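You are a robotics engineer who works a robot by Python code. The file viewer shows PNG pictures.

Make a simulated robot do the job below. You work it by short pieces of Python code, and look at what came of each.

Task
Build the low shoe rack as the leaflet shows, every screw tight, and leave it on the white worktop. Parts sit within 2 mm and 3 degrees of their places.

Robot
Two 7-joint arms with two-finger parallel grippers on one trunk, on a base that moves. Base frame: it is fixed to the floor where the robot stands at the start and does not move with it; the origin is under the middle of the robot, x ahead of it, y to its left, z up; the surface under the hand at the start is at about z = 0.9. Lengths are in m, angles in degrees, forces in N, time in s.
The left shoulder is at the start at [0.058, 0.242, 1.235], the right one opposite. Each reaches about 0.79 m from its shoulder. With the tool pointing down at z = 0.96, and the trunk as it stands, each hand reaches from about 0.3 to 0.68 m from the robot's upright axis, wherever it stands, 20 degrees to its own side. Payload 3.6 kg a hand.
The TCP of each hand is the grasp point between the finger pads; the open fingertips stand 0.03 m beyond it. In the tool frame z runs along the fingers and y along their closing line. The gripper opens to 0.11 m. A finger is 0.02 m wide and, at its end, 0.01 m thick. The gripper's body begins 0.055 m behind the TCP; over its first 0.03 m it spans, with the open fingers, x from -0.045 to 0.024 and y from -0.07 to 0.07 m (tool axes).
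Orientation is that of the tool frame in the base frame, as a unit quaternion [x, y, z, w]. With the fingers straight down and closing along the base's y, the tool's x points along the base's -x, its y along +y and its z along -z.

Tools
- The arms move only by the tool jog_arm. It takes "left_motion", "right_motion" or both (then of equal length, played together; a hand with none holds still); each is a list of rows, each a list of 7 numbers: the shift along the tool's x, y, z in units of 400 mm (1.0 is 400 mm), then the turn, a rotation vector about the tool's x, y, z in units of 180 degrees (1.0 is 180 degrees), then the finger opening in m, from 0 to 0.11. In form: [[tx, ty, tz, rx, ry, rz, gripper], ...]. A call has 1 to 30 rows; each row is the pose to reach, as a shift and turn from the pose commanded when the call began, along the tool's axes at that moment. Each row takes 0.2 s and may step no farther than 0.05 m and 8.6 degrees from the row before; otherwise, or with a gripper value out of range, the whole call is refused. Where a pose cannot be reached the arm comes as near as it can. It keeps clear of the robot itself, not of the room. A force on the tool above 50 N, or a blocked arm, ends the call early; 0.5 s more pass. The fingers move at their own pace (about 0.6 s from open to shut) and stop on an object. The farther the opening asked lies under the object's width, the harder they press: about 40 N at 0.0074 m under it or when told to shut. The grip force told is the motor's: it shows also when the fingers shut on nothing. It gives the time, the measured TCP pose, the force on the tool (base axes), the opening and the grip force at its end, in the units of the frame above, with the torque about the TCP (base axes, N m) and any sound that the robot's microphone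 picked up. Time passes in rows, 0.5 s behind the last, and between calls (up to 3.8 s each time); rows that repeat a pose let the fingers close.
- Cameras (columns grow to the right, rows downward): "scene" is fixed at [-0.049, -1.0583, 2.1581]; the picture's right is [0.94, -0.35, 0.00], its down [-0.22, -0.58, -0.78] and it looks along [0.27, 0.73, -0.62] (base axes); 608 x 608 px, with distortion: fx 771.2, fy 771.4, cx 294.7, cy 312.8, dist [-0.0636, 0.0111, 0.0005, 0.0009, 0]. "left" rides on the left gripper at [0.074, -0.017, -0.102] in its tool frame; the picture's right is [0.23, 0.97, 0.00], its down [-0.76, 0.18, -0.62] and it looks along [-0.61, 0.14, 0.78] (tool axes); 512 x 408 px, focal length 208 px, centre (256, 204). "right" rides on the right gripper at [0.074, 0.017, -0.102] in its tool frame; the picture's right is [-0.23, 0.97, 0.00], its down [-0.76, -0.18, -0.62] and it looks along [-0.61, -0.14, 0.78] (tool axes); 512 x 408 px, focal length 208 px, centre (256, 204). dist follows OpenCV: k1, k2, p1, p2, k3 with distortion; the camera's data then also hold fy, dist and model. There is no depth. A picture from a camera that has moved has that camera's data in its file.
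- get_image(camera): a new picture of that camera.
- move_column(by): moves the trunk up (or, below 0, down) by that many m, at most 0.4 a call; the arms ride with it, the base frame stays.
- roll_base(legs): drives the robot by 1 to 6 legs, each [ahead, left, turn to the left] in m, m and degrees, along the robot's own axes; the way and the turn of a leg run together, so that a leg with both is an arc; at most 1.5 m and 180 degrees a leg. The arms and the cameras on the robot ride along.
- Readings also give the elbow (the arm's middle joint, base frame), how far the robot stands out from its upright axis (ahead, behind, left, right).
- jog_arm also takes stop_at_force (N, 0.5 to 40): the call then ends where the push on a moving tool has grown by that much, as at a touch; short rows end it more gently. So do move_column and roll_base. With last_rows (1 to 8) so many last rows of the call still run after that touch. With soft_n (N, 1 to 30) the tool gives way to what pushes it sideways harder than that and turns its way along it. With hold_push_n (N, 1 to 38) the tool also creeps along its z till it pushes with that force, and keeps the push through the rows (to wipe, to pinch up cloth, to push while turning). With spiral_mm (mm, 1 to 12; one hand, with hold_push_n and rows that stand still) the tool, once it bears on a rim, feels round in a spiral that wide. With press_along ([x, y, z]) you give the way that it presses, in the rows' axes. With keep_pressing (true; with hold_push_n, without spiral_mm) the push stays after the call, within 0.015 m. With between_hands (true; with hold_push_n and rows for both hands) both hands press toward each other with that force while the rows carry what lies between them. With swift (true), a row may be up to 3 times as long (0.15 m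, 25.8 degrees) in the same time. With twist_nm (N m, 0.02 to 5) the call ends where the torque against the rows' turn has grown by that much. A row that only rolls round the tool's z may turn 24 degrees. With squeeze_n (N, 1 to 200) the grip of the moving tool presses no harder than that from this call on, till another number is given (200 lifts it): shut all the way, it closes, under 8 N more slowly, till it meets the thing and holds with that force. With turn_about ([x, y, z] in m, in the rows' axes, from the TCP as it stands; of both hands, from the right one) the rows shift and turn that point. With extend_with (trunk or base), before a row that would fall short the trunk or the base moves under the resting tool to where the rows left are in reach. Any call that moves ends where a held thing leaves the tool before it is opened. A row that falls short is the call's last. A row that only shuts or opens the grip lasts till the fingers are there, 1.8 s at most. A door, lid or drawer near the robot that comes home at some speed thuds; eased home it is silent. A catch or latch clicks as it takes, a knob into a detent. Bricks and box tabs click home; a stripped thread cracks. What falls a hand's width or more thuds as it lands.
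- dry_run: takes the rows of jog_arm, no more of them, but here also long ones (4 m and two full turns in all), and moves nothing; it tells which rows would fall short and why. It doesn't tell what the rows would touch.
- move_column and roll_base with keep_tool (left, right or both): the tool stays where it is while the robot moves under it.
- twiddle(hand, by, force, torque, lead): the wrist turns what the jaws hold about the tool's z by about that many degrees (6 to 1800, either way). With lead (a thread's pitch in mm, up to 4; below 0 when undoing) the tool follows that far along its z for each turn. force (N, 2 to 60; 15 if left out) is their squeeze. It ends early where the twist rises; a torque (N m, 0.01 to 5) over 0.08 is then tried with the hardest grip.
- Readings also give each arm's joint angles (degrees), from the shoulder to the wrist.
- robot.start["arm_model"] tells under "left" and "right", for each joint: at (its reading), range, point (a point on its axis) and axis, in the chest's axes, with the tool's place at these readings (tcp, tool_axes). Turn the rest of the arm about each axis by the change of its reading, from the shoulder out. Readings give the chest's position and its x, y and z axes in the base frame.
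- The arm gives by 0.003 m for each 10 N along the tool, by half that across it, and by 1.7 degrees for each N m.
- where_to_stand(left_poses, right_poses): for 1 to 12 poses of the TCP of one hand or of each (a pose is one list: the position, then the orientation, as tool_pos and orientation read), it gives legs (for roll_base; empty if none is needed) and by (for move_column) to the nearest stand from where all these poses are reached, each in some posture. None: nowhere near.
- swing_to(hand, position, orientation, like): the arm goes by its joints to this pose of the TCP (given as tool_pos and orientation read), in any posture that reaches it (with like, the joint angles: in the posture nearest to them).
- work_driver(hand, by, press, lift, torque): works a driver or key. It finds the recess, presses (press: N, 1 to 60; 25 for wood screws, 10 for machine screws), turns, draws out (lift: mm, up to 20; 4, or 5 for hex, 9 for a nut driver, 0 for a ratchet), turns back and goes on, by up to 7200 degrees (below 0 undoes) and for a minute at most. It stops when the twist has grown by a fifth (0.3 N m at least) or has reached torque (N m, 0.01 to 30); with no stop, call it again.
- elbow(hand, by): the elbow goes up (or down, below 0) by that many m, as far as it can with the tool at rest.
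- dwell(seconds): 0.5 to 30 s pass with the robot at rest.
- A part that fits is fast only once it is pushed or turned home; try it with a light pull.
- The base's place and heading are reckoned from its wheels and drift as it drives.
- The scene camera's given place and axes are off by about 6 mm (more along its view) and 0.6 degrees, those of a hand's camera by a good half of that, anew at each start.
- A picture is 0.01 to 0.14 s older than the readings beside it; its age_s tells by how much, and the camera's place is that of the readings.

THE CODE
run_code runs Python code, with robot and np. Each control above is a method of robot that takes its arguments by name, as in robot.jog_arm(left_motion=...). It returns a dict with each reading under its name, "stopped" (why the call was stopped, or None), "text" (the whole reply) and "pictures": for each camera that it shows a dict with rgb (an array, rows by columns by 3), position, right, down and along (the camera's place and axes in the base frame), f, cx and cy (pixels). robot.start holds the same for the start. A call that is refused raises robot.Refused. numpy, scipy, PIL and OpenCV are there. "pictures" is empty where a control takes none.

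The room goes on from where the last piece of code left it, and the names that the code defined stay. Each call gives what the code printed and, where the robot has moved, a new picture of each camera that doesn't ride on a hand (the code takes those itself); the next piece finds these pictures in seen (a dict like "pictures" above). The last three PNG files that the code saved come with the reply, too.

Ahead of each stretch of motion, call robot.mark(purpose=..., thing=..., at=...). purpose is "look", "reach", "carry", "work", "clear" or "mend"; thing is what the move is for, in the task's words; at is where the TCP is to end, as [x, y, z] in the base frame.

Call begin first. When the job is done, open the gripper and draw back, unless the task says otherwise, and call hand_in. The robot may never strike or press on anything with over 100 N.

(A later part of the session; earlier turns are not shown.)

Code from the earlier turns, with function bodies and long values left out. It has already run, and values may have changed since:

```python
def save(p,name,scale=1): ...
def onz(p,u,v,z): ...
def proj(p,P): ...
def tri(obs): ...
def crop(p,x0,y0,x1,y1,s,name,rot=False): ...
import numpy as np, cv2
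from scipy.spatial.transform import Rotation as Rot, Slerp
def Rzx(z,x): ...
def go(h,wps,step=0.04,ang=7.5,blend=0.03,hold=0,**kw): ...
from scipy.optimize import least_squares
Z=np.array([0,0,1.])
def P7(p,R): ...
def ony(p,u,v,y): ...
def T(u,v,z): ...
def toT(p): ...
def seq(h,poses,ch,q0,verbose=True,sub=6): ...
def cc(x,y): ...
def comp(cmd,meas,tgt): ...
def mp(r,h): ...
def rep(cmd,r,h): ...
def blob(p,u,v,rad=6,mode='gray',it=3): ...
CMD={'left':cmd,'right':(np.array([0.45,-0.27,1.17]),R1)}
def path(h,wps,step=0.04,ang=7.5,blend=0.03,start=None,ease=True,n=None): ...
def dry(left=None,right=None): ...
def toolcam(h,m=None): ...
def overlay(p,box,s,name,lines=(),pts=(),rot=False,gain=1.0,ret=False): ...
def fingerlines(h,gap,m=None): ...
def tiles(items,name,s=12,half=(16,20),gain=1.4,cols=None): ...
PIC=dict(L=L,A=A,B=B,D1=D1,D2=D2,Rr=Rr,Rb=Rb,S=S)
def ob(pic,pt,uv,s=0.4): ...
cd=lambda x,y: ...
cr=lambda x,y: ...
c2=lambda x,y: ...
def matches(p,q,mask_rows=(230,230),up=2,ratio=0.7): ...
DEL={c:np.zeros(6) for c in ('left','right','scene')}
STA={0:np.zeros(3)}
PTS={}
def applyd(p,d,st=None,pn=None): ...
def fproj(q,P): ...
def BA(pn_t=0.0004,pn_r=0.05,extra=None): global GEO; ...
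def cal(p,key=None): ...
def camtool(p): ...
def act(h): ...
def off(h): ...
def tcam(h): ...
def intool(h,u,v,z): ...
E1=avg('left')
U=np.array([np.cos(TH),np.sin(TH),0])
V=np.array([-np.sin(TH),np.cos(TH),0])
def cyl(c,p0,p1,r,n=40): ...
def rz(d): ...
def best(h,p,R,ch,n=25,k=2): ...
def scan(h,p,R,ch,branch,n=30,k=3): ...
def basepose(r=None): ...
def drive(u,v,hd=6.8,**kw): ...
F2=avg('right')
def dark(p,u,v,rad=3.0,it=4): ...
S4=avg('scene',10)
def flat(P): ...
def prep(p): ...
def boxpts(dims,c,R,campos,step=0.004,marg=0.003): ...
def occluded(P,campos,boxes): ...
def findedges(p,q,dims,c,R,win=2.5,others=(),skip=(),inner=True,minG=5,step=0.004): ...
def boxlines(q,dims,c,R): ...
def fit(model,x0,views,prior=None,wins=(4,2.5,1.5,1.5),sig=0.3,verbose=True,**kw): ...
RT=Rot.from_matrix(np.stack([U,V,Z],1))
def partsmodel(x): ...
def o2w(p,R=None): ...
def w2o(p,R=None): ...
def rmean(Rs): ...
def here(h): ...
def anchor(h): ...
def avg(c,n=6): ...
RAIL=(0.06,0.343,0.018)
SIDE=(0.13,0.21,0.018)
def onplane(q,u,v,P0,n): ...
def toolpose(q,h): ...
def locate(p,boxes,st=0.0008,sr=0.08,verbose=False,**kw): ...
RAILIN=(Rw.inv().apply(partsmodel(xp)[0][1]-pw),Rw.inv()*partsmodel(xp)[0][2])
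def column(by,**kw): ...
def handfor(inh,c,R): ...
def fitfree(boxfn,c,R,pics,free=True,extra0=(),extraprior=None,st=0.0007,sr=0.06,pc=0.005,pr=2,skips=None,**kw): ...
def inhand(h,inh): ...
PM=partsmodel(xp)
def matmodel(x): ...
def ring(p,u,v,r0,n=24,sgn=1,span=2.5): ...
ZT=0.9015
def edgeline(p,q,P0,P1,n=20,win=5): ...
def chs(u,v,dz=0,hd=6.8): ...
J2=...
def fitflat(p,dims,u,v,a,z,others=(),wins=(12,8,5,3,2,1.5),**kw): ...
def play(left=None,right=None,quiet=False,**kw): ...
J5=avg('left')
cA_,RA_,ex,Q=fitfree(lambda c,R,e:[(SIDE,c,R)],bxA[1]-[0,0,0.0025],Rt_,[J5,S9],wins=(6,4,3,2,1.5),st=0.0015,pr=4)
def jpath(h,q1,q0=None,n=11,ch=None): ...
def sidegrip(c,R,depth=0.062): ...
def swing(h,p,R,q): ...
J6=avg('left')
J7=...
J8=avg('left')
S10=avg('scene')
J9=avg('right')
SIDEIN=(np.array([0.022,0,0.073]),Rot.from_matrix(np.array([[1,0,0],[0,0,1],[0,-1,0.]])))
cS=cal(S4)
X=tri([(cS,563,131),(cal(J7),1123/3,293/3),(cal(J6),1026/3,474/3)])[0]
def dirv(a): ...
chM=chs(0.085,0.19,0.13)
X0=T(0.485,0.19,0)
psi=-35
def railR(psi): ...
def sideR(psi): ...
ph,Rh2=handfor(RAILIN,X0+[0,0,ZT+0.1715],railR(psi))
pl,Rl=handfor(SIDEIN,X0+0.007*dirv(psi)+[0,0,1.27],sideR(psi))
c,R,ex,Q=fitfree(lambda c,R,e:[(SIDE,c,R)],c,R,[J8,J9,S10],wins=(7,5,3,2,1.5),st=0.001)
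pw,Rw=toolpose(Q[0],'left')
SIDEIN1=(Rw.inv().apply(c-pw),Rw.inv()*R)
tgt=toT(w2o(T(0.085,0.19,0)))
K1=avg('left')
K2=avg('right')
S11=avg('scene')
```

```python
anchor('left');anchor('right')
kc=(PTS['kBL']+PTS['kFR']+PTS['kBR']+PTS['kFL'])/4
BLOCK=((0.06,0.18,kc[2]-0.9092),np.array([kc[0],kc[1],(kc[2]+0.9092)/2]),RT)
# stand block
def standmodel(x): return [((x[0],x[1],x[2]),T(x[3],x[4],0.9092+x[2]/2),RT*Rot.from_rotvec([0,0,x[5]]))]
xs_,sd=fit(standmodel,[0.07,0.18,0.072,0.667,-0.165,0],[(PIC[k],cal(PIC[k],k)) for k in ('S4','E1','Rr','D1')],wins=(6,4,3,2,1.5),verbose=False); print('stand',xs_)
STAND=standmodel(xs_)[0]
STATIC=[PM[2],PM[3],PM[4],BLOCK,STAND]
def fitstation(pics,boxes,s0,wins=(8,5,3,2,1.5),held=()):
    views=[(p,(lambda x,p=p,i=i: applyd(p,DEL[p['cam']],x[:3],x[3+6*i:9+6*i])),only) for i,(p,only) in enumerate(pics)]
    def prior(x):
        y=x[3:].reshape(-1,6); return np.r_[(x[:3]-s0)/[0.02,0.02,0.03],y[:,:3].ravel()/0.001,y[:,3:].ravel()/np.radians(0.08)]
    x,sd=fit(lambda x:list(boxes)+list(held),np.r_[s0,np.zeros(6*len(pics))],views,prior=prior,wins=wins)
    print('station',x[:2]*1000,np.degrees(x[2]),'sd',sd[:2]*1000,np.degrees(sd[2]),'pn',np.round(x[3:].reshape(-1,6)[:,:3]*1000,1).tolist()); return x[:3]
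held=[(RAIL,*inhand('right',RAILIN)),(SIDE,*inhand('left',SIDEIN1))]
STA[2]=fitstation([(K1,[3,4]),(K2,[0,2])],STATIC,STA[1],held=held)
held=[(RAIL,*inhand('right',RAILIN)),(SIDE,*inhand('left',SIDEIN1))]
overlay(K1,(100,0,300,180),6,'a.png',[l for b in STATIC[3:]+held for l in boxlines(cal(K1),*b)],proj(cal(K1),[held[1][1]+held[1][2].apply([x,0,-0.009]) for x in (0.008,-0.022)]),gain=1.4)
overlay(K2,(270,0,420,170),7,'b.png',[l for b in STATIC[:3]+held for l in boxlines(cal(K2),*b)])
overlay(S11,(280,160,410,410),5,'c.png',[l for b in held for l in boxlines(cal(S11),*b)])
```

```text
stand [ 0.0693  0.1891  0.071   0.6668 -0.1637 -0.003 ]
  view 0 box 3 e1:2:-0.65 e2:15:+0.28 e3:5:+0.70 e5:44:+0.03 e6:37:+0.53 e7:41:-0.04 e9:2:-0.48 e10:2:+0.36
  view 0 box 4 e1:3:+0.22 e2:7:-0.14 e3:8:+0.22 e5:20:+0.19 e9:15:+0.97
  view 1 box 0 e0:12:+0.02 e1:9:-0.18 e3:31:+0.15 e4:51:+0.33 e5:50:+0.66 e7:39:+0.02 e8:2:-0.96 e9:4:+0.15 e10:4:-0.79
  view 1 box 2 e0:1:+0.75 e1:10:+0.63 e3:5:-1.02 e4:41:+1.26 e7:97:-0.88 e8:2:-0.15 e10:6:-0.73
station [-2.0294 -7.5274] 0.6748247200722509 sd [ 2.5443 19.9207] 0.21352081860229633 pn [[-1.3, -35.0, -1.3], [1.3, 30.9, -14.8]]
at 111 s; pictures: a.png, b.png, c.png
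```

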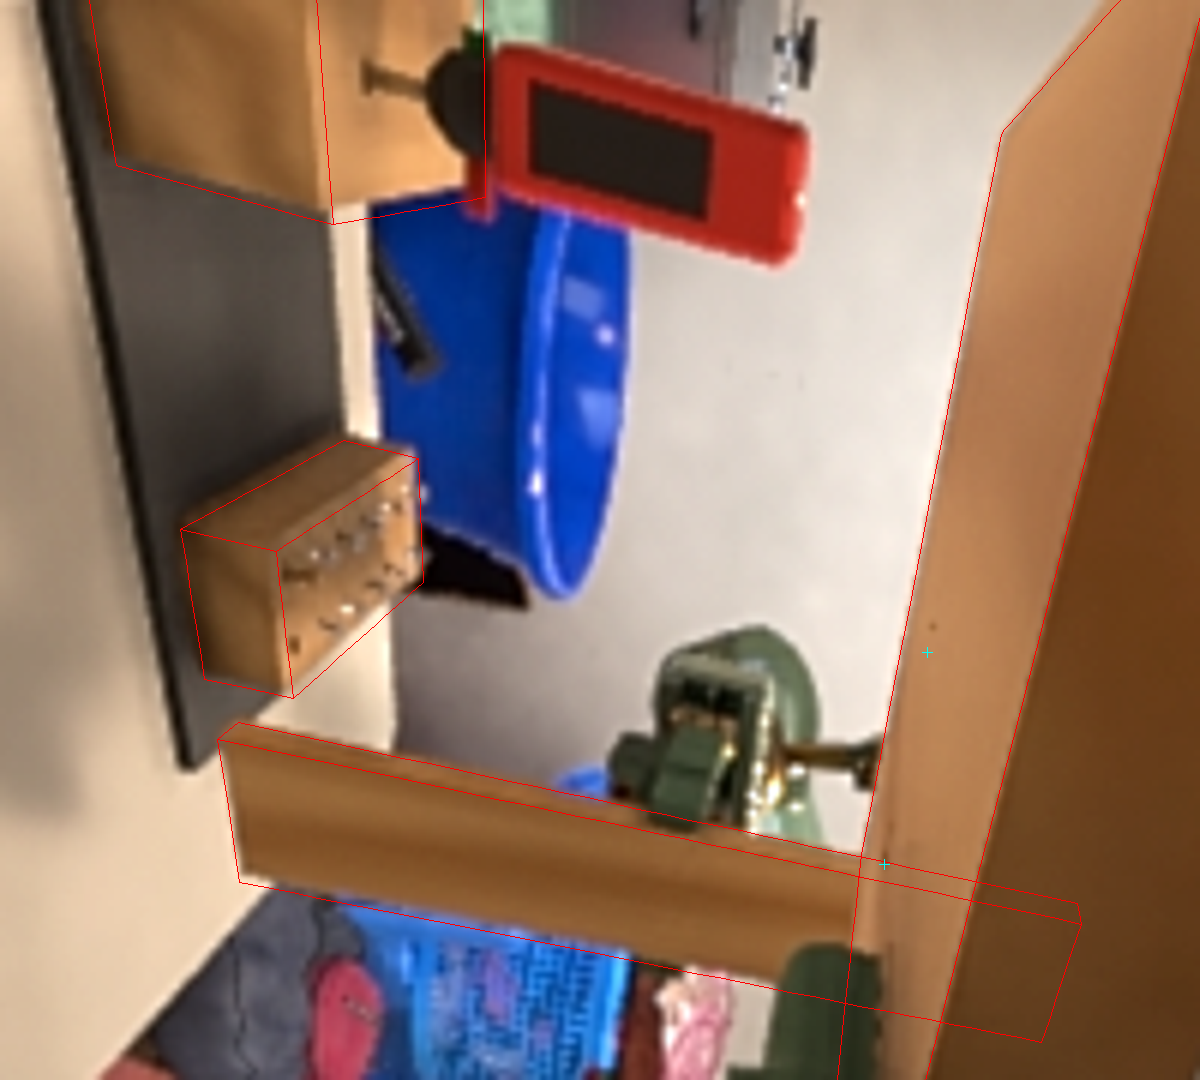

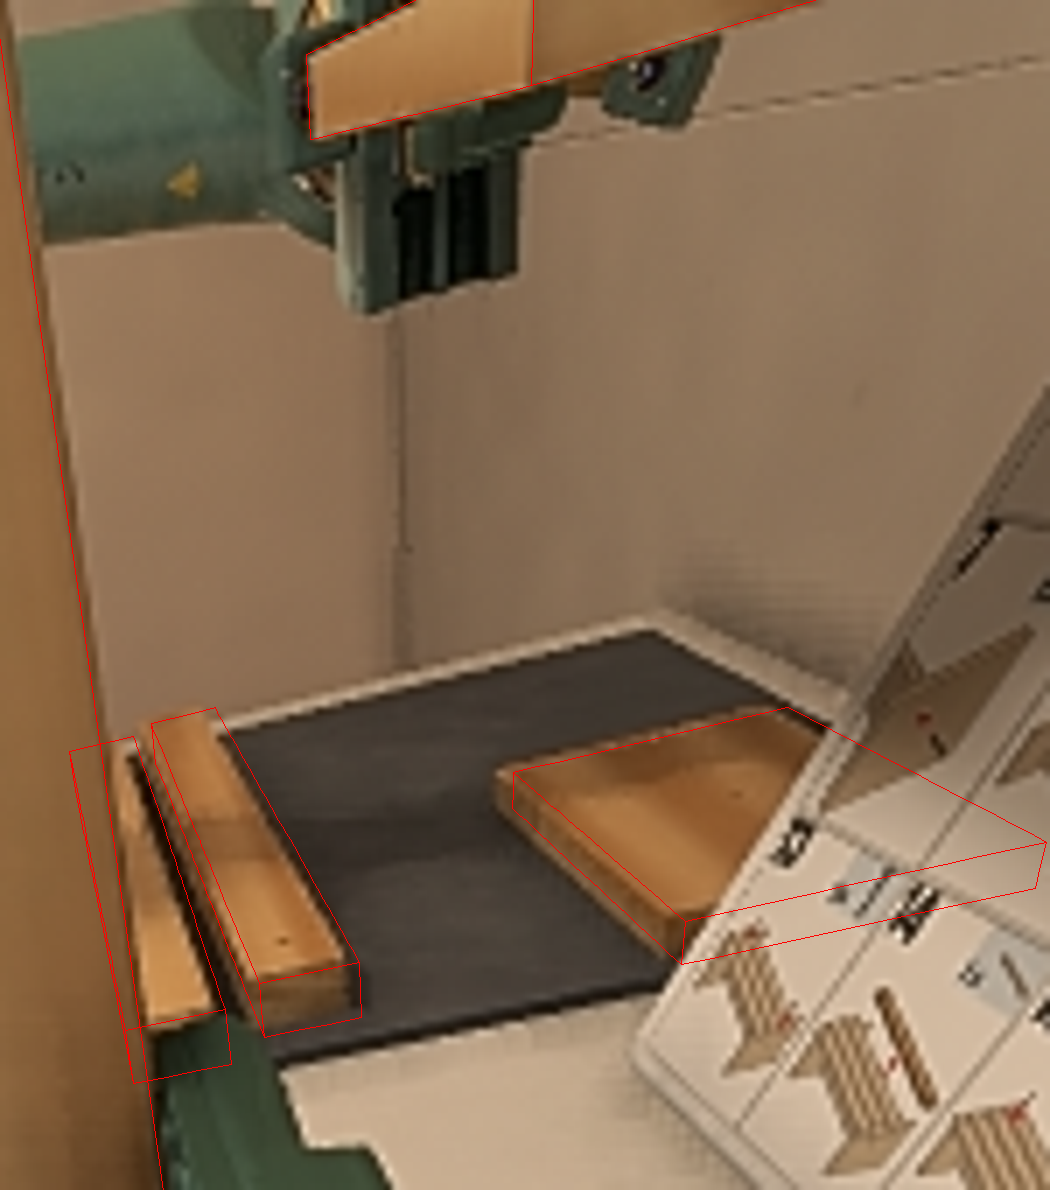

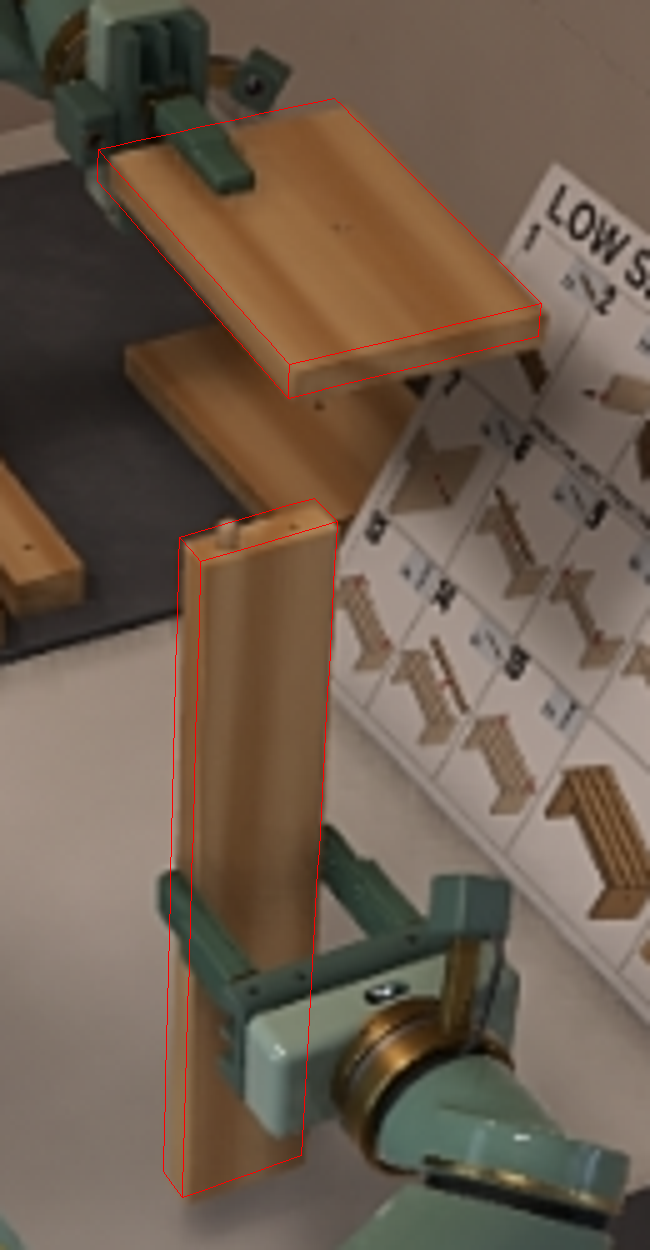

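```python
def fit(model,x0,views,prior=None,wins=(4,2.5,1.5,1.5),sig=0.3,verbose=True,pts=None,**kw):
    x=np.array(x0,float)
    cam=lambda v,x: v[1](x) if callable(v[1]) else v[1]
    rob=lambda r,f=0.8: np.sign(r)*f*np.sqrt(np.log1p((r/f)**2))
    for win in wins:
        B_=model(x); data=[]; fs=0.8*max(1,win/1.5)**1.5
        for vi,v in enumerate(views):
            q=cam(v,x)
            for bi,b in enumerate(B_):
                if len(v)>2 and v[2] is not None and bi not in v[2]: continue
                e=findedges(v[0],q,*b,win=win,others=[o for j,o in enumerate(B_) if j!=bi],**kw)
                if len(e):
                    for ei in np.unique(e[:,8]): m=e[:,8]==ei; e[m,7]*=min(1,np.sqrt(5/m.sum()))
                    data.append((vi,bi,e))
        def f(x,det=False):
            B_=model(x); Q=[cam(v,x) for v in views]; R=[];D=[]
            for vi,bi,e in data:
                dims,c,Rb_=B_[bi]; r=((fproj(Q[vi],c+Rb_.apply(e[:,:3]*np.array(dims)/2))-e[:,3:5])*e[:,5:7]).sum(1); D.append((vi,bi,e[:,8],r)); R.append(rob(r/sig,fs)*e[:,7])
            if prior: R.append(np.ravel(prior(x)))
            if pts: R.append(np.ravel(pts(x,Q,B_)))
            return D if det else np.concatenate(R)
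        sol=least_squares(f,x,x_scale=0.001,max_nfev=25); x=sol.x
    sd=np.sqrt(np.diag(np.linalg.pinv(sol.jac.T@sol.jac)))
    if verbose:
        for vi,bi,ee,r in f(x,True): print('  view',vi,'box',bi,' '.join('e%d:%d:%+.2f'%(k,(ee==k).sum(),np.median(r[ee==k])) for k in np.unique(ee)))
        if pts: print('  pts',np.round(np.ravel(pts(x,[cam(v,x) for v in views],model(x))),2))
    return x,sd
def joint(pl,pr,ps,inL,inR,boxL,boxR,only,s0,fixst=False,pin=(0.002,0.5),pir=(0.001,0.2),wins=(7,5,3,2,1.5),static=None,pts=None,verbose=True):
    """x: station(3) pnL(6) pnR(6) pnS(6) dL(6) dR(6)"""
    static=STATIC if static is None else static
    cl_=lambda x: applyd(pl,DEL['left'],x[:3],x[3:9]); cr_=lambda x: applyd(pr,DEL['right'],x[:3],x[9:15]); cs_=lambda x: applyd(ps,DEL['scene'],None,x[15:21])
    def inh(i,d): return (i[0]+d[:3],Rot.from_rotvec(d[3:])*i[1])
    def model(x):
        out=[]
        for cam,h,i,d,bf in ((cl_,'left',inL,x[21:27],boxL),(cr_,'right',inR,x[27:33],boxR)):
            if i is None: continue
            p,R=toolpose(cam(x),h); i=inh(i,d); out+=bf(p+R.apply(i[0]),R*i[1])
        return out+list(static)
    sg=np.r_[[1e-4,1e-4,1e-4] if fixst else [0.02,0.02,0.02],[0.001]*3,[np.radians(0.07)]*3,[0.001]*3,[np.radians(0.07)]*3,[0.0015]*3,[np.radians(0.02)]*3,[pin[0]]*3,[np.radians(pin[1])]*3,[pir[0]]*3,[np.radians(pir[1])]*3]
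    x0=np.r_[s0,np.zeros(30)]
    x,sd=fit(model,x0,[(pl,cl_,only[0]),(pr,cr_,only[1]),(ps,cs_,only[2])],prior=lambda x:(x-x0)/sg,wins=wins,pts=pts,verbose=verbose)
    print('station',x[:2]*1000,np.degrees(x[2]),'sd',sd[:2]*1000)
    for n,j in (('pnL',3),('pnR',9),('pnS',15),('dL',21),('dR',27)): print(' ',n,np.round(x[j:j+3]*1000,2),np.round(np.degrees(x[j+3:j+6]),2),'sd',np.round(sd[j:j+3]*1000,2),np.round(np.degrees(sd[j+3:j+6]),2))
    return dict(st=x[:3],inL=inL and inh(inL,x[21:27]),inR=inR and inh(inR,x[27:33]),Q=[cl_(x),cr_(x),cs_(x)],B=model(x))
bS=lambda c,R:[(SIDE,c,R)]; bR=lambda c,R:[(RAIL,c,R)]
STATIC[4]=((0.07,0.17,0.072),T(0.6668,-0.164,0.9452),RT)
J=joint(K1,K2,S11,SIDEIN1,RAILIN,bS,bR,[[0,1,5],[0,1,2,4],[0,1,2,3,4]],np.array([0.002,-0.002,0.002]))
overlay(K1,(100,0,300,180),6,'a.png',[l for b in J['B'][:2]+J['B'][5:] for l in boxlines(J['Q'][0],*b)],gain=1.4)
overlay(K2,(270,0,420,170),7,'b.png',[l for b in J['B'][:5] for l in boxlines(J['Q'][1],*b)])
overlay(S11,(280,160,410,410),5,'c.png',[l for b in J['B'][:2] for l in boxlines(J['Q'][2],*b)])
```

```text
view 0 box 0 e0:31:+0.01 e2:18:-0.15 e3:17:+0.04 e4:12:+0.24 e6:37:-0.02
  view 0 box 1 e0:15:-0.06 e4:20:+0.16 e6:18:-0.18 e7:39:-0.35 e10:4:+0.09
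  view 0 box 5 e1:5:+0.08 e2:12:-0.13 e3:11:+0.60 e5:45:-0.17 e6:43:+0.28 e7:39:-0.26 e9:7:+0.04 e10:4:-0.28 e11:5:-0.22
  view 1 box 0 e0:4:-0.03 e4:6:-0.02 e5:4:+0.01 e8:2:-0.23
  view 1 box 1 e5:26:-0.73 e7:20:+0.12
  view 1 box 2 e0:14:-0.43 e1:14:-0.09 e3:32:+0.17 e4:52:+0.08 e5:52:+0.14 e7:29:+0.01 e8:4:-0.03 e9:4:-0.20
  view 1 box 4 e0:8:+0.33 e1:10:-0.05 e3:10:+0.06 e4:19:+0.08 e7:104:-0.01 e9:3:-0.06 e10:6:+0.29
  view 2 box 0 e0:31:+0.10 e1:32:+0.01 e3:14:-0.31 e4:46:-0.11 e5:50:+0.56 e7:52:+0.43 e8:3:-0.20 e10:4:+0.19
  view 2 box 1 e1:15:-0.05 e2:13:-0.00 e3:14:+0.06 e4:71:-0.64 e5:68:-0.73 e7:46:+0.07 e8:2:+0.63 e9:3:-0.41 e11:4:-0.13
  view 2 box 2 e0:9:-0.61 e1:11:+0.10 e3:15:-0.00 e4:41:-0.01 e5:45:+0.03 e7:8:+0.02 e9:4:-0.15 e10:3:-0.19
  view 2 box 3 e0:7:+0.24 e1:10:-0.03 e3:10:+0.71 e4:104:-0.35 e5:55:-0.30 e7:103:+0.19 e8:3:+1.19 e9:6:-0.20 e10:6:+0.06
  view 2 box 4 e0:10:+0.72 e1:10:-0.07 e3:10:-0.16 e4:103:+0.74 e5:101:-0.23 e7:103:-0.09 e8:4:+1.08 e9:6:+1.21 e10:6:+0.15
station [-4.8115 -8.1752] 0.02969160405855333 sd [0.8264 1.1107]
  pnL [-0.38  0.9  -0.15] [-0.03  0.01 -0.01] sd [0.77 0.78 0.43] [0.04 0.06 0.06]
  pnR [ 0.37 -0.91  0.47] [-0.04 -0.07 -0.03] sd [0.77 0.78 0.45] [0.04 0.06 0.06]
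  pnS [-0.01 -1.08  0.73] [0.   0.   0.01] sd [0.73 1.03 0.89] [0.02 0.02 0.02]
  dL [-0.36 -0.08 -0.4 ] [-0.02 -0.39  0.12] sd [0.26 0.1  0.36] [0.05 0.16 0.11]
  dR [-0.27  0.48  1.21] [ 0.01 -0.17  0.01] sd [0.44 0.12 0.44] [0.19 0.12 0.1 ]
at 111 s; pictures: a.png, b.png, c.png
```

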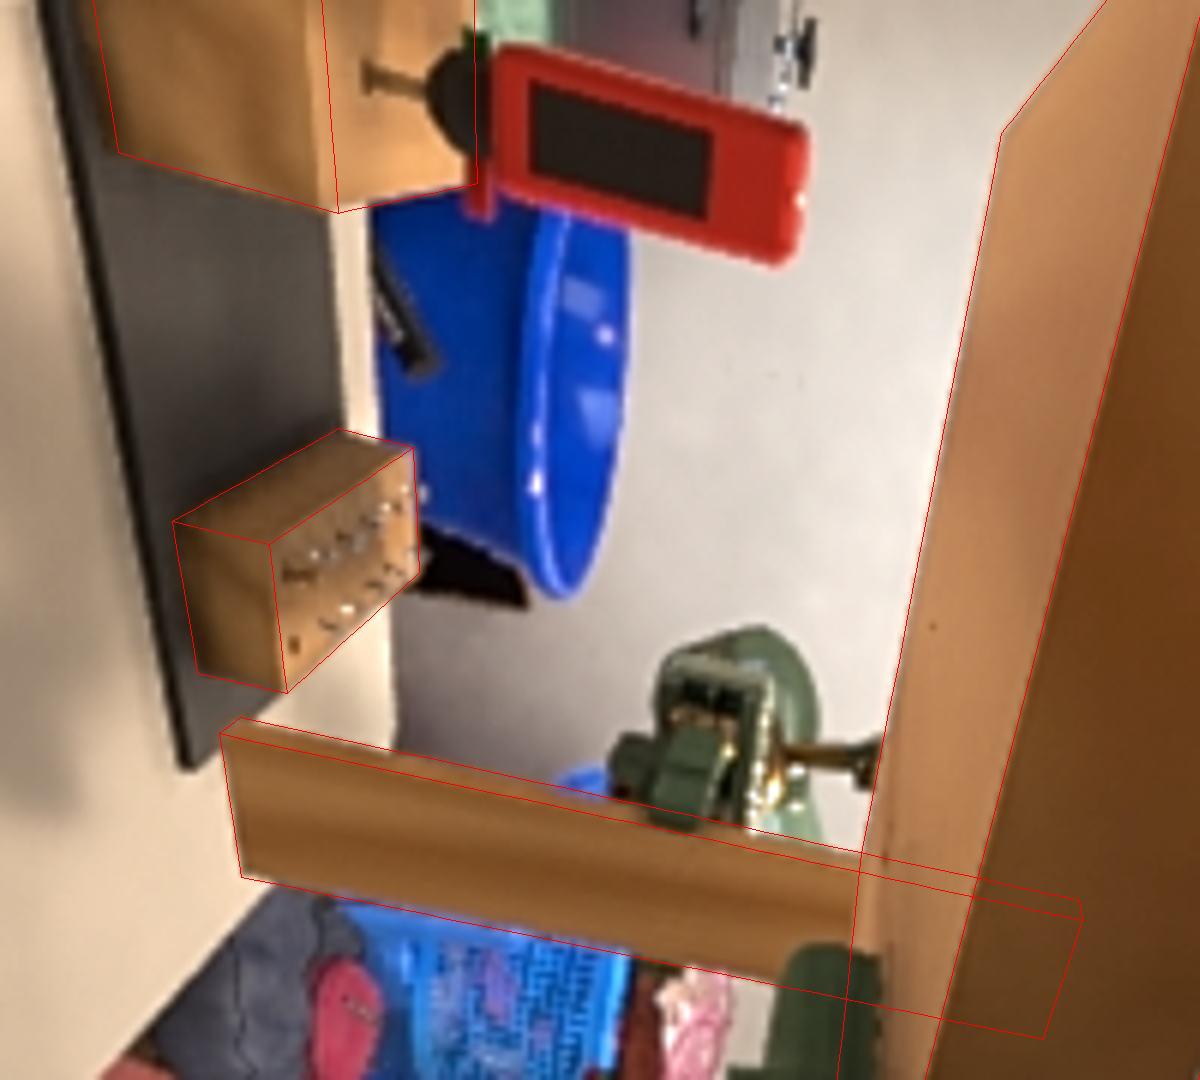

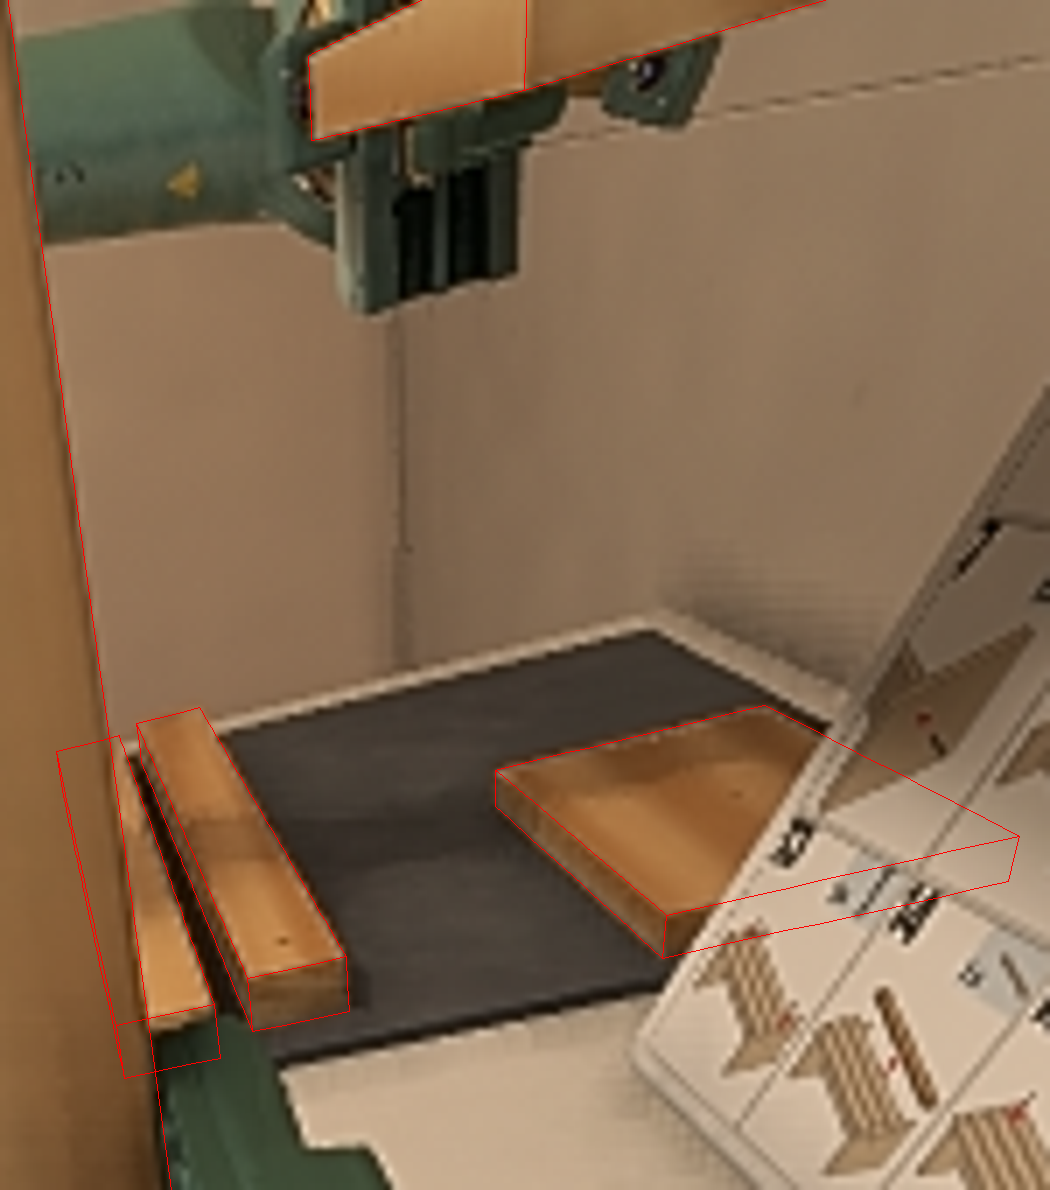

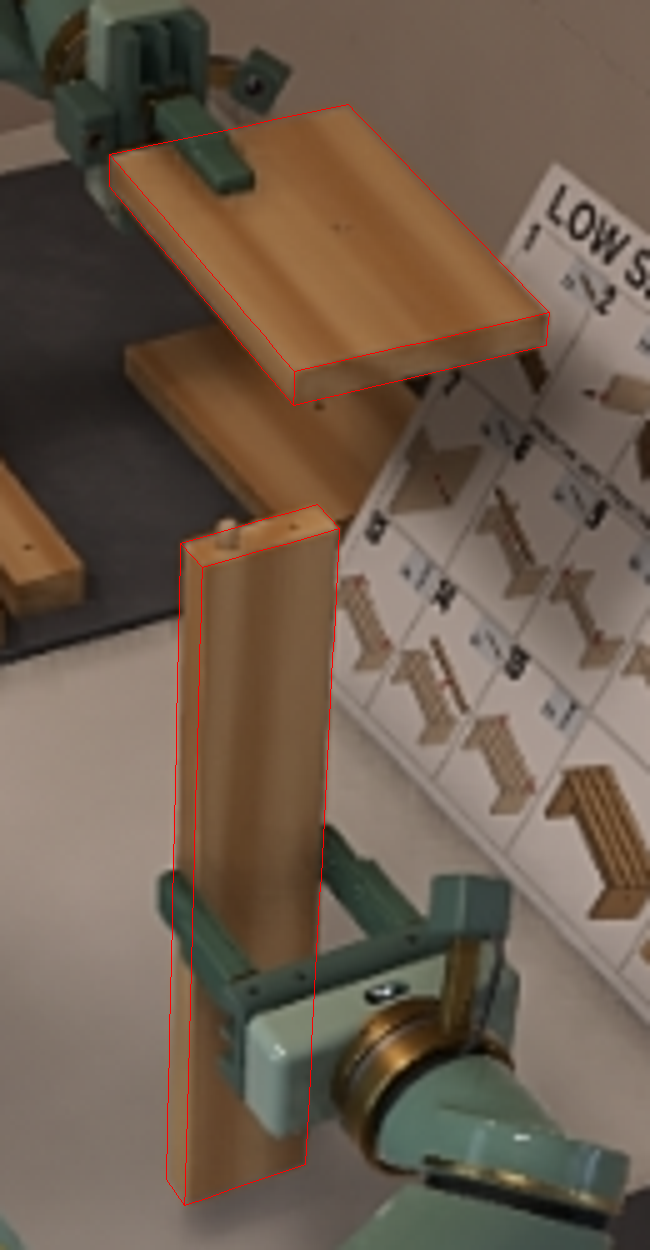

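```python
STA[2]=J['st']; SIDEIN1=J['inL']; RAILIN1=J['inR']; print(SIDEIN1[0]*1000,RAILIN1[0]*1000)
def holein(p,box,uv,r0):
    q=locate(p,[box],st=0.003,sr=0.2); uv2,ab=ring(p,*uv,r0,span=2); X=onplane(q,*uv2,box[1]+box[2].apply([0,0,0.009]),box[2].apply([0,0,1])); print(uv2,ab,box[2].inv().apply(X-box[1])*1000); return uv2
u1=holein(F2,PM[2],(422.8,52.8),3.2)
u2=holein(J5,(SIDE,cA_,RA_),(269,62.3),3.6)
q=locate(J2,[PM[1]],st=0.003,sr=0.2); X=onplane(q,*dark(J2,512-525/3,260-283/3,7),PM[1][1]+[0,0,0.009],Z); print(PM[1][2].inv().apply(X-PM[1][1])*1000)
tiles([(F2,422,53),(J5,269,62),(J2,337,166)],'a.png',s=14,half=(12,12),gain=1.2)
```

```text
[24.2726  0.2069 77.0089] [-0.8315  0.227  26.002 ]
  pose fix [-0.1302  0.0134  0.3913] [-0.0058 -0.0019  0.0073]
(422.326904296875, 53.75246047973633) (4.591341018676758, 5.855835437774658) [ 8.8868 -0.7804  9.    ]
  pose fix [ 0.362  -0.0653  0.103 ] [-0.027  -0.003   0.0133]
(268.2510070800781, 62.27097702026367) (5.010893821716309, 8.136065483093262) [ 9.2938 -1.2093  9.    ]
  pose fix [-0.2519 -2.5755  1.2862] [-0.0614  0.0264  0.0255]
[9.4216 0.1637 9.    ]
tile origin 410 41 scale 14
tile origin 257 50 scale 14
tile origin 325 154 scale 14
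at 111 s; pictures: a.png
```

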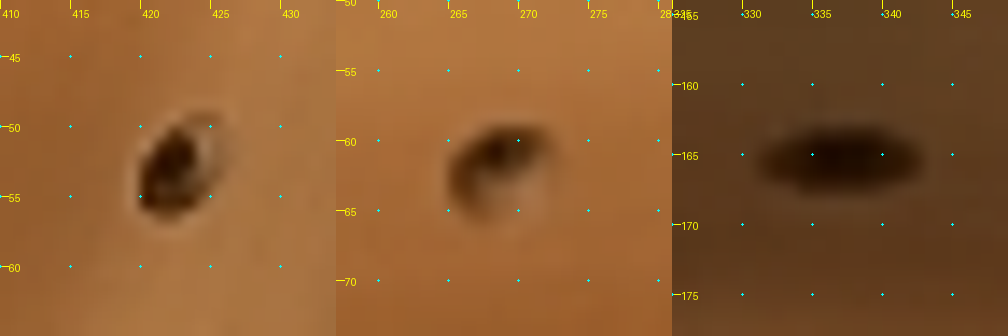

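```python
HS=0.0095; HD=HS-0.030; RC=HS-0.015
psi=-42; X0=T(0.485,0.19,0)
ph,Rh2=w2o(*handfor(RAILIN1,X0+[0,0,ZT+0.1715],railR(psi)))
pl,Rl=w2o(*handfor(SIDEIN1,X0-RC*dirv(psi)+[0,0,ZT+0.343+0.009],sideR(psi)))
print(ph,pl)
p0,R0=CMD['right']; l0,Q0=CMD['left']
b=path('right',[(ph+[0,0,0.03]-0.03*V,Slerp([0,1],Rot.concatenate([R0,Rh2]))(0.85)),(ph+[0,0,0.004],Rh2)],step=0.02,ang=4)
a=path('left',[(l0+[0,0,0.10]-0.02*U,Slerp([0,1],Rot.concatenate([Q0,Rl]))(0.3)),(pl+[0,0,0.05],Rl),(pl+[0,0,0.027],Rl)],n=len(b)+3)
robot.mark(purpose='carry',thing='side panel',at=pl.tolist())
r=dry(left=a,right=b)
if 'every row' in r['text']:
    play(left=a,right=b)
    r=play(right=[(ph+[0,0,d],Rh2,0.0) for d in (0.002,0.0,-0.0015,-0.003,-0.003)])
    M1=avg('left'); M2=avg('right'); S12=avg('scene',10); save(M1,'a.png',2); crop(S12,240,170,400,430,4,'b.png')
```

```text
[0.4489 0.2329 1.0738] [0.4935 0.3277 1.2532]
every row is in reach
t 114.0 stopped: None
  left [0.4924 0.327  1.281 ] [ 0.672 -0.214 -0.214  0.675] F [0.6, -0.7, -2.5] M [0.16, -0.06, -0.02] gap 0.0177 39.9 q [69.8, 26.8, -63.9, 64.5, -66.7, 123.7, -38.3]
  right [0.4499 0.2332 1.0778] [ 0.627  0.326  0.626 -0.328] F [0.1, -0.5, -1.5] M [-0.03, 0.05, 0.0] gap 0.0599 39.8 q [10.8, 30.5, -53.6, 113.4, -44.1, -10.2, -106.0]
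  | left joints allow a turn about the tool's z of: [130.0, -250.0]
  | right joints allow a turn about the tool's z of: [350.0, -150.0]
left cmd [0.4935 0.3277 1.2802] meas-cmd [-1.0525 -0.6514  0.7775] [-0.174   0.0894  0.2204]
right cmd [0.4489 0.2329 1.0778] meas-cmd [1.0207 0.3069 0.0006] [-0.0632  0.0306  0.2786]
t 115.2 stopped: None
  right [0.45   0.2334 1.073 ] [ 0.625  0.326  0.629 -0.329] F [0.3, -0.2, 3.4] M [0.07, -0.08, 0.02] gap 0.0599 40.2 q [9.0, 29.2, -51.8, 112.1, -46.5, -7.8, -106.4]
  | right joints allow a turn about the tool's z of: [360.0, -150.0]
right cmd [0.4489 0.2329 1.0708] meas-cmd [1.1207 0.5069 2.2006] [ 0.1952 -0.2918  0.3122]
at 115 s; pictures: scene, a.png, b.png
```

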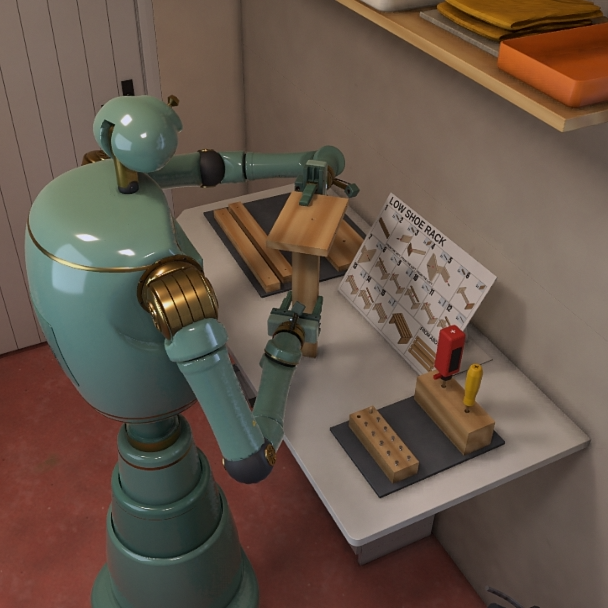

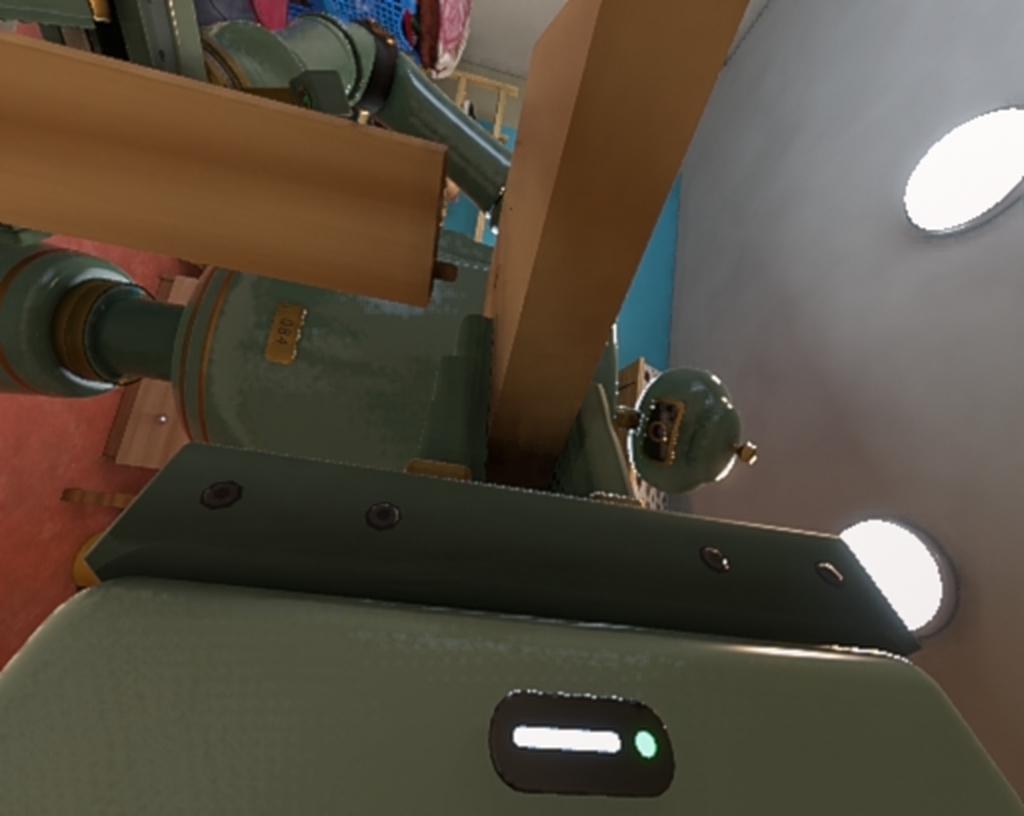

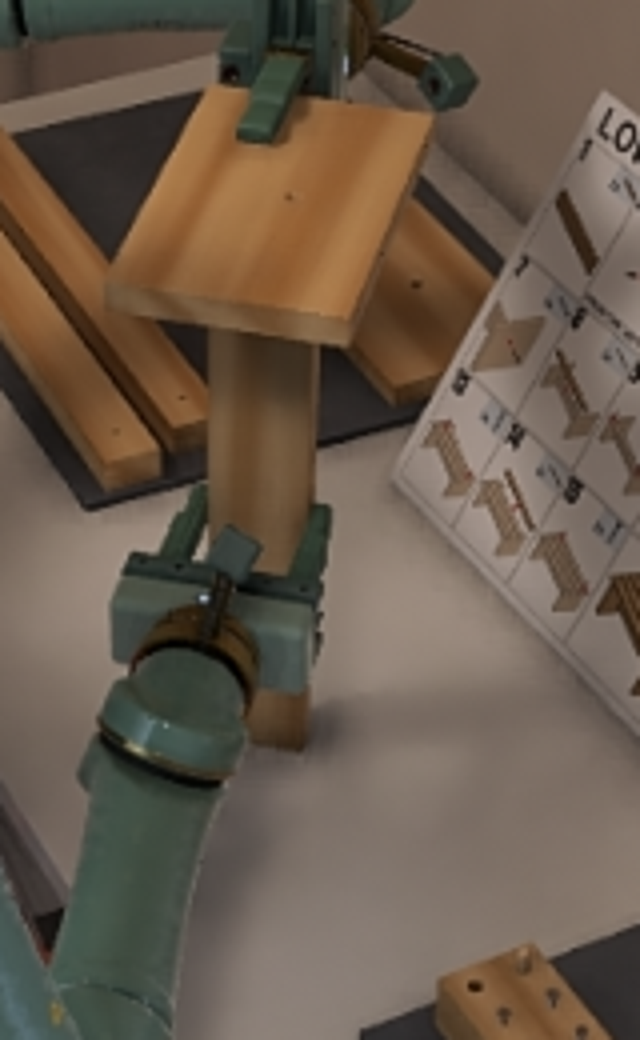

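```python
def relrep(J,i=0,j=1,up=1):
    _,cs_,Rs=J['B'][i]; _,cr_,Rr_=J['B'][j]
    tip=cr_+Rr_.apply([-0.015,up*0.1715,0]); hole=cs_+Rs.apply([HD,0,-0.009])
    d=Rs.inv().apply(tip-hole); ax=Rs.inv().apply(Rr_.apply([0,up,0])); t=Rs.inv().apply(Rr_.apply([1,0,0]))
    print('dowel base - hole (side axes, mm)',d*1000,'rail axis tilt',np.degrees(ax[:2]),'yaw',np.degrees(np.arctan2(t[1],t[0])))
    print('rail axis in world',np.degrees(toT(Rr_.apply([0,up,0]))[:2]),'side normal',np.degrees(toT(Rs.apply([0,0,1]))[:2]))
    return tip-hole,np.degrees(np.arctan2(t[1],t[0]))
J=joint(M1,M2,S12,SIDEIN1,RAILIN1,bS,bR,[[0,1],[1],[0,1]],STA[2],fixst=True,pin=(0.0007,0.25),pir=(0.0007,0.2),wins=(4,3,2,1.5))
d,yaw=relrep(J)
_,cr_,Rr_=J['B'][1]; _,cs_,Rs=J['B'][0]
dl=cyl(J['Q'][0],cr_+Rr_.apply([-0.015,0.1715,0]),cr_+Rr_.apply([-0.015,0.1820,0]),0.004)
overlay(M1,(180,50,280,170),9,'a.png',[l for b in J['B'][:2] for l in boxlines(J['Q'][0],*b)]+dl,proj(J['Q'][0],[cs_+Rs.apply([x,0,-0.009]) for x in (HS,HD)]),gain=1.5)
overlay(S12,(255,180,360,300),9,'b.png',[l for b in J['B'][:2] for l in boxlines(J['Q'][2],*b)],proj(J['Q'][2],[cs_+Rs.apply([HS,0,0.009])]))
```

```text
view 0 box 0 e0:9:+0.11 e2:16:-0.08 e3:5:+0.03 e6:36:-0.00
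  view 0 box 1 e3:3:-0.00 e4:17:+0.52 e6:32:+0.14 e7:24:-0.06 e11:2:-0.03
  view 1 box 1 e5:27:-0.03 e7:23:+0.04
  view 2 box 0 e0:31:+0.16 e1:30:+0.01 e3:18:-0.16 e5:51:-0.03 e6:40:+0.24 e8:4:-0.16 e10:4:+0.03 e11:2:+0.83
  view 2 box 1 e1:8:-0.08 e5:29:-0.19 e10:4:+0.13
station [-4.8061 -8.1777] 0.02958853837837722 sd [0.0999 0.0999]
  pnL [0.35 1.13 0.1 ] [-0.01  0.02 -0.  ] sd [0.7  0.73 0.73] [0.06 0.06 0.07]
  pnR [ 0.18 -1.38 -0.42] [-0.02  0.01 -0.01] sd [0.69 0.71 0.76] [0.07 0.07 0.07]
  pnS [-1.2   0.54  0.72] [ 0.01 -0.    0.01] sd [0.88 1.19 1.05] [0.02 0.02 0.02]
  dL [ 0.07  0.08 -0.21] [-0.02  0.02 -0.06] sd [0.26 0.15 0.36] [0.06 0.15 0.14]
  dR [-0.2  -0.1  -0.36] [-0.03 -0.12  0.09] sd [0.62 0.1  0.3 ] [0.19 0.15 0.08]
dowel base - hole (side axes, mm) [  0.2429  -0.562  -27.3479] rail axis tilt [-0.1042 -0.2979] yaw 0.04691570068349279
rail axis in world [-0.1456 -0.1293] side normal [0.1306 0.0233]
at 115 s; pictures: a.png, b.png
```

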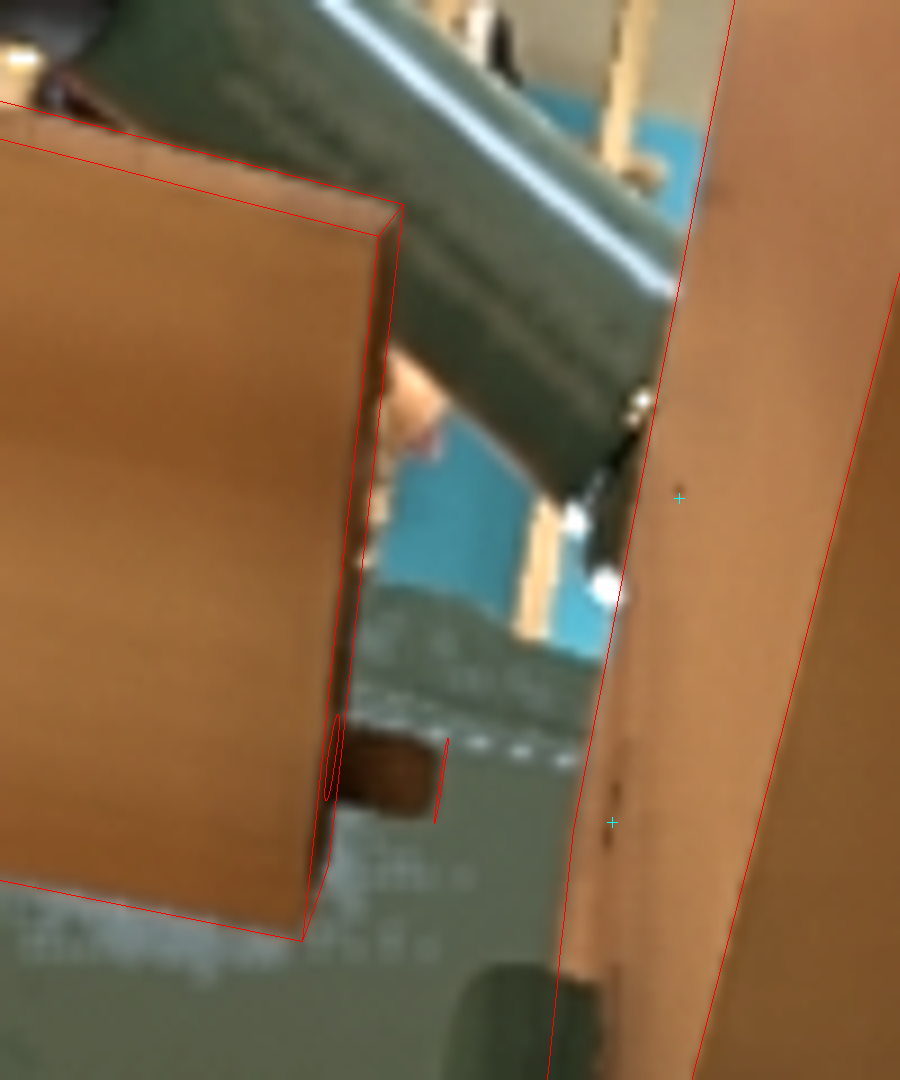

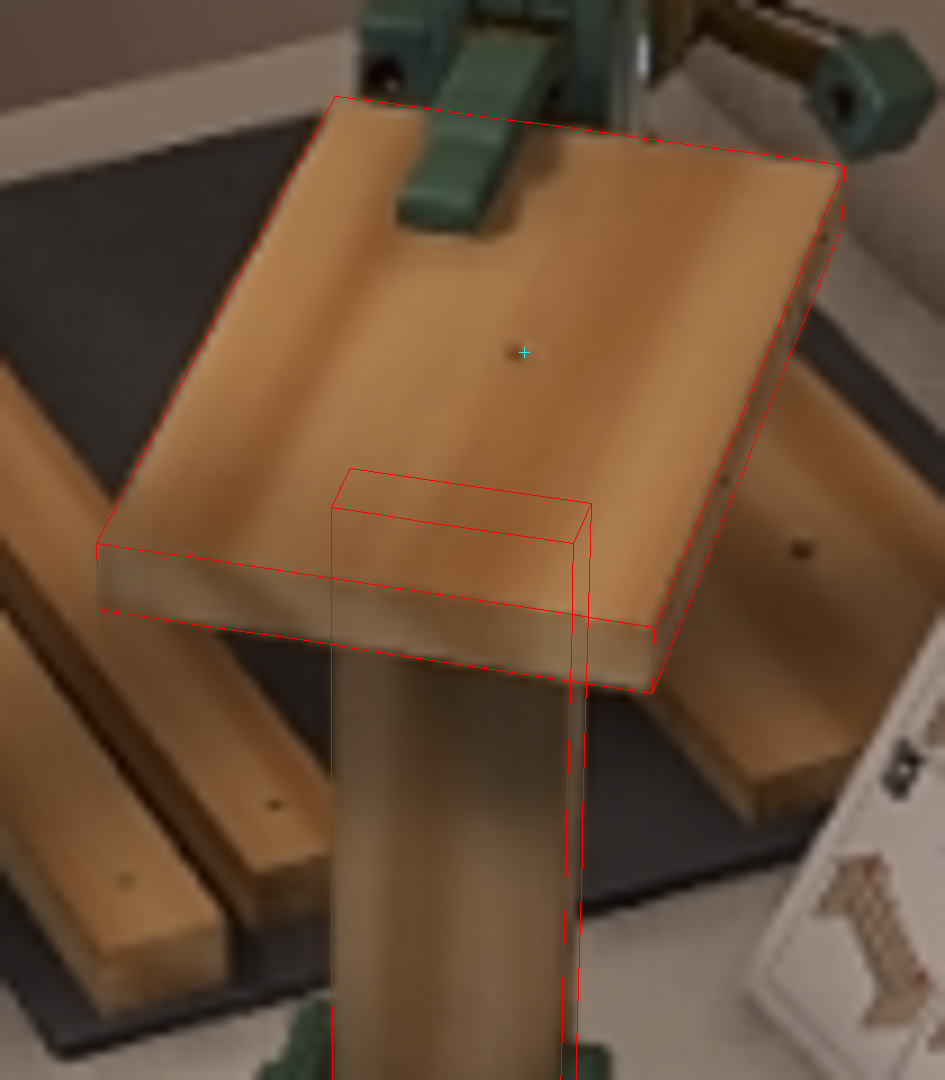

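```python
SIDEIN1=J['inL']; RAILIN1=J['inR']
p0,R0=CMD['left']; tgt=p0+[d[0],d[1],d[2]+0.0125]
go('left',[(tgt,R0)],step=0.006,hold=1)
M3=avg('left'); M4=avg('right'); S13=avg('scene',10)
J=joint(M3,M4,S13,SIDEIN1,RAILIN1,bS,bR,[[0,1],[1],[0,1]],STA[2],fixst=True,pin=(0.0004,0.15),pir=(0.0005,0.15),wins=(3,2,1.5))
d,yaw=relrep(J)
_,cr_,Rr_=J['B'][1]; _,cs_,Rs=J['B'][0]
dl=cyl(J['Q'][0],cr_+Rr_.apply([-0.015,0.1715,0]),cr_+Rr_.apply([-0.015,0.1815,0]),0.004)
overlay(M3,(205,65,275,165),11,'a.png',[l for b in J['B'][:2] for l in boxlines(J['Q'][0],*b)]+dl,proj(J['Q'][0],[cs_+Rs.apply([x,0,-0.009]) for x in (HS,HD)]),gain=1.6)
```

```text
t 116.2 stopped: None
  left [0.4928 0.3275 1.2641] [ 0.673 -0.215 -0.214  0.674] F [0.8, -0.6, -2.0] M [0.18, -0.09, 0.0] gap 0.0177 40.1 q [69.0, 26.5, -64.9, 63.1, -67.8, 124.8, -40.9]
  | left joints allow a turn about the tool's z of: [130.0, -250.0]
left cmd [0.4933 0.327  1.2654] meas-cmd [-0.4685  0.4667 -1.2753] [-0.0442 -0.0372  0.1432]
  view 0 box 0 e0:10:+0.12 e2:17:-0.14 e3:6:+0.02 e4:1:+0.72 e6:36:+0.03
  view 0 box 1 e4:2:-0.62 e7:39:-1.31 e11:2:-0.33
  view 1 box 1 e5:28:-0.03 e7:23:+0.01
  view 2 box 0 e0:31:+0.27 e1:31:+0.07 e3:17:-0.08 e5:50:-0.06 e6:41:+0.24 e8:2:+0.17 e10:2:+0.05 e11:3:+1.34
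  view 2 box 1 e1:8:-0.07 e5:24:-0.43 e10:4:+0.39
station [-4.808  -8.1768] 0.029607236798361518 sd [0.0999 0.0999]
  pnL [0.04 0.25 1.18] [-0.05  0.02  0.  ] sd [0.74 0.74 0.75] [0.07 0.07 0.07]
  pnR [ 0.31 -0.41 -1.18] [-0.04  0.   -0.01] sd [0.75 0.72 0.82] [0.07 0.07 0.07]
  pnS [-0.78  0.35 -0.  ] [0.01 0.   0.  ] sd [0.89 1.21 1.07] [0.02 0.02 0.02]
  dL [-0.03  0.06 -0.07] [-0.03 -0.01 -0.06] sd [0.24 0.14 0.3 ] [0.06 0.12 0.11]
  dR [-0.3  -0.01  0.09] [-0.01 -0.11 -0.  ] sd [0.48 0.09 0.27] [0.15 0.13 0.08]
dowel base - hole (side axes, mm) [ -0.7142   1.1702 -13.6664] rail axis tilt [-0.1168 -0.2531] yaw 0.0006421369327467397
rail axis in world [-0.0681 -0.0113] side normal [0.1877 0.0996]
at 116 s; pictures: scene, a.png
```

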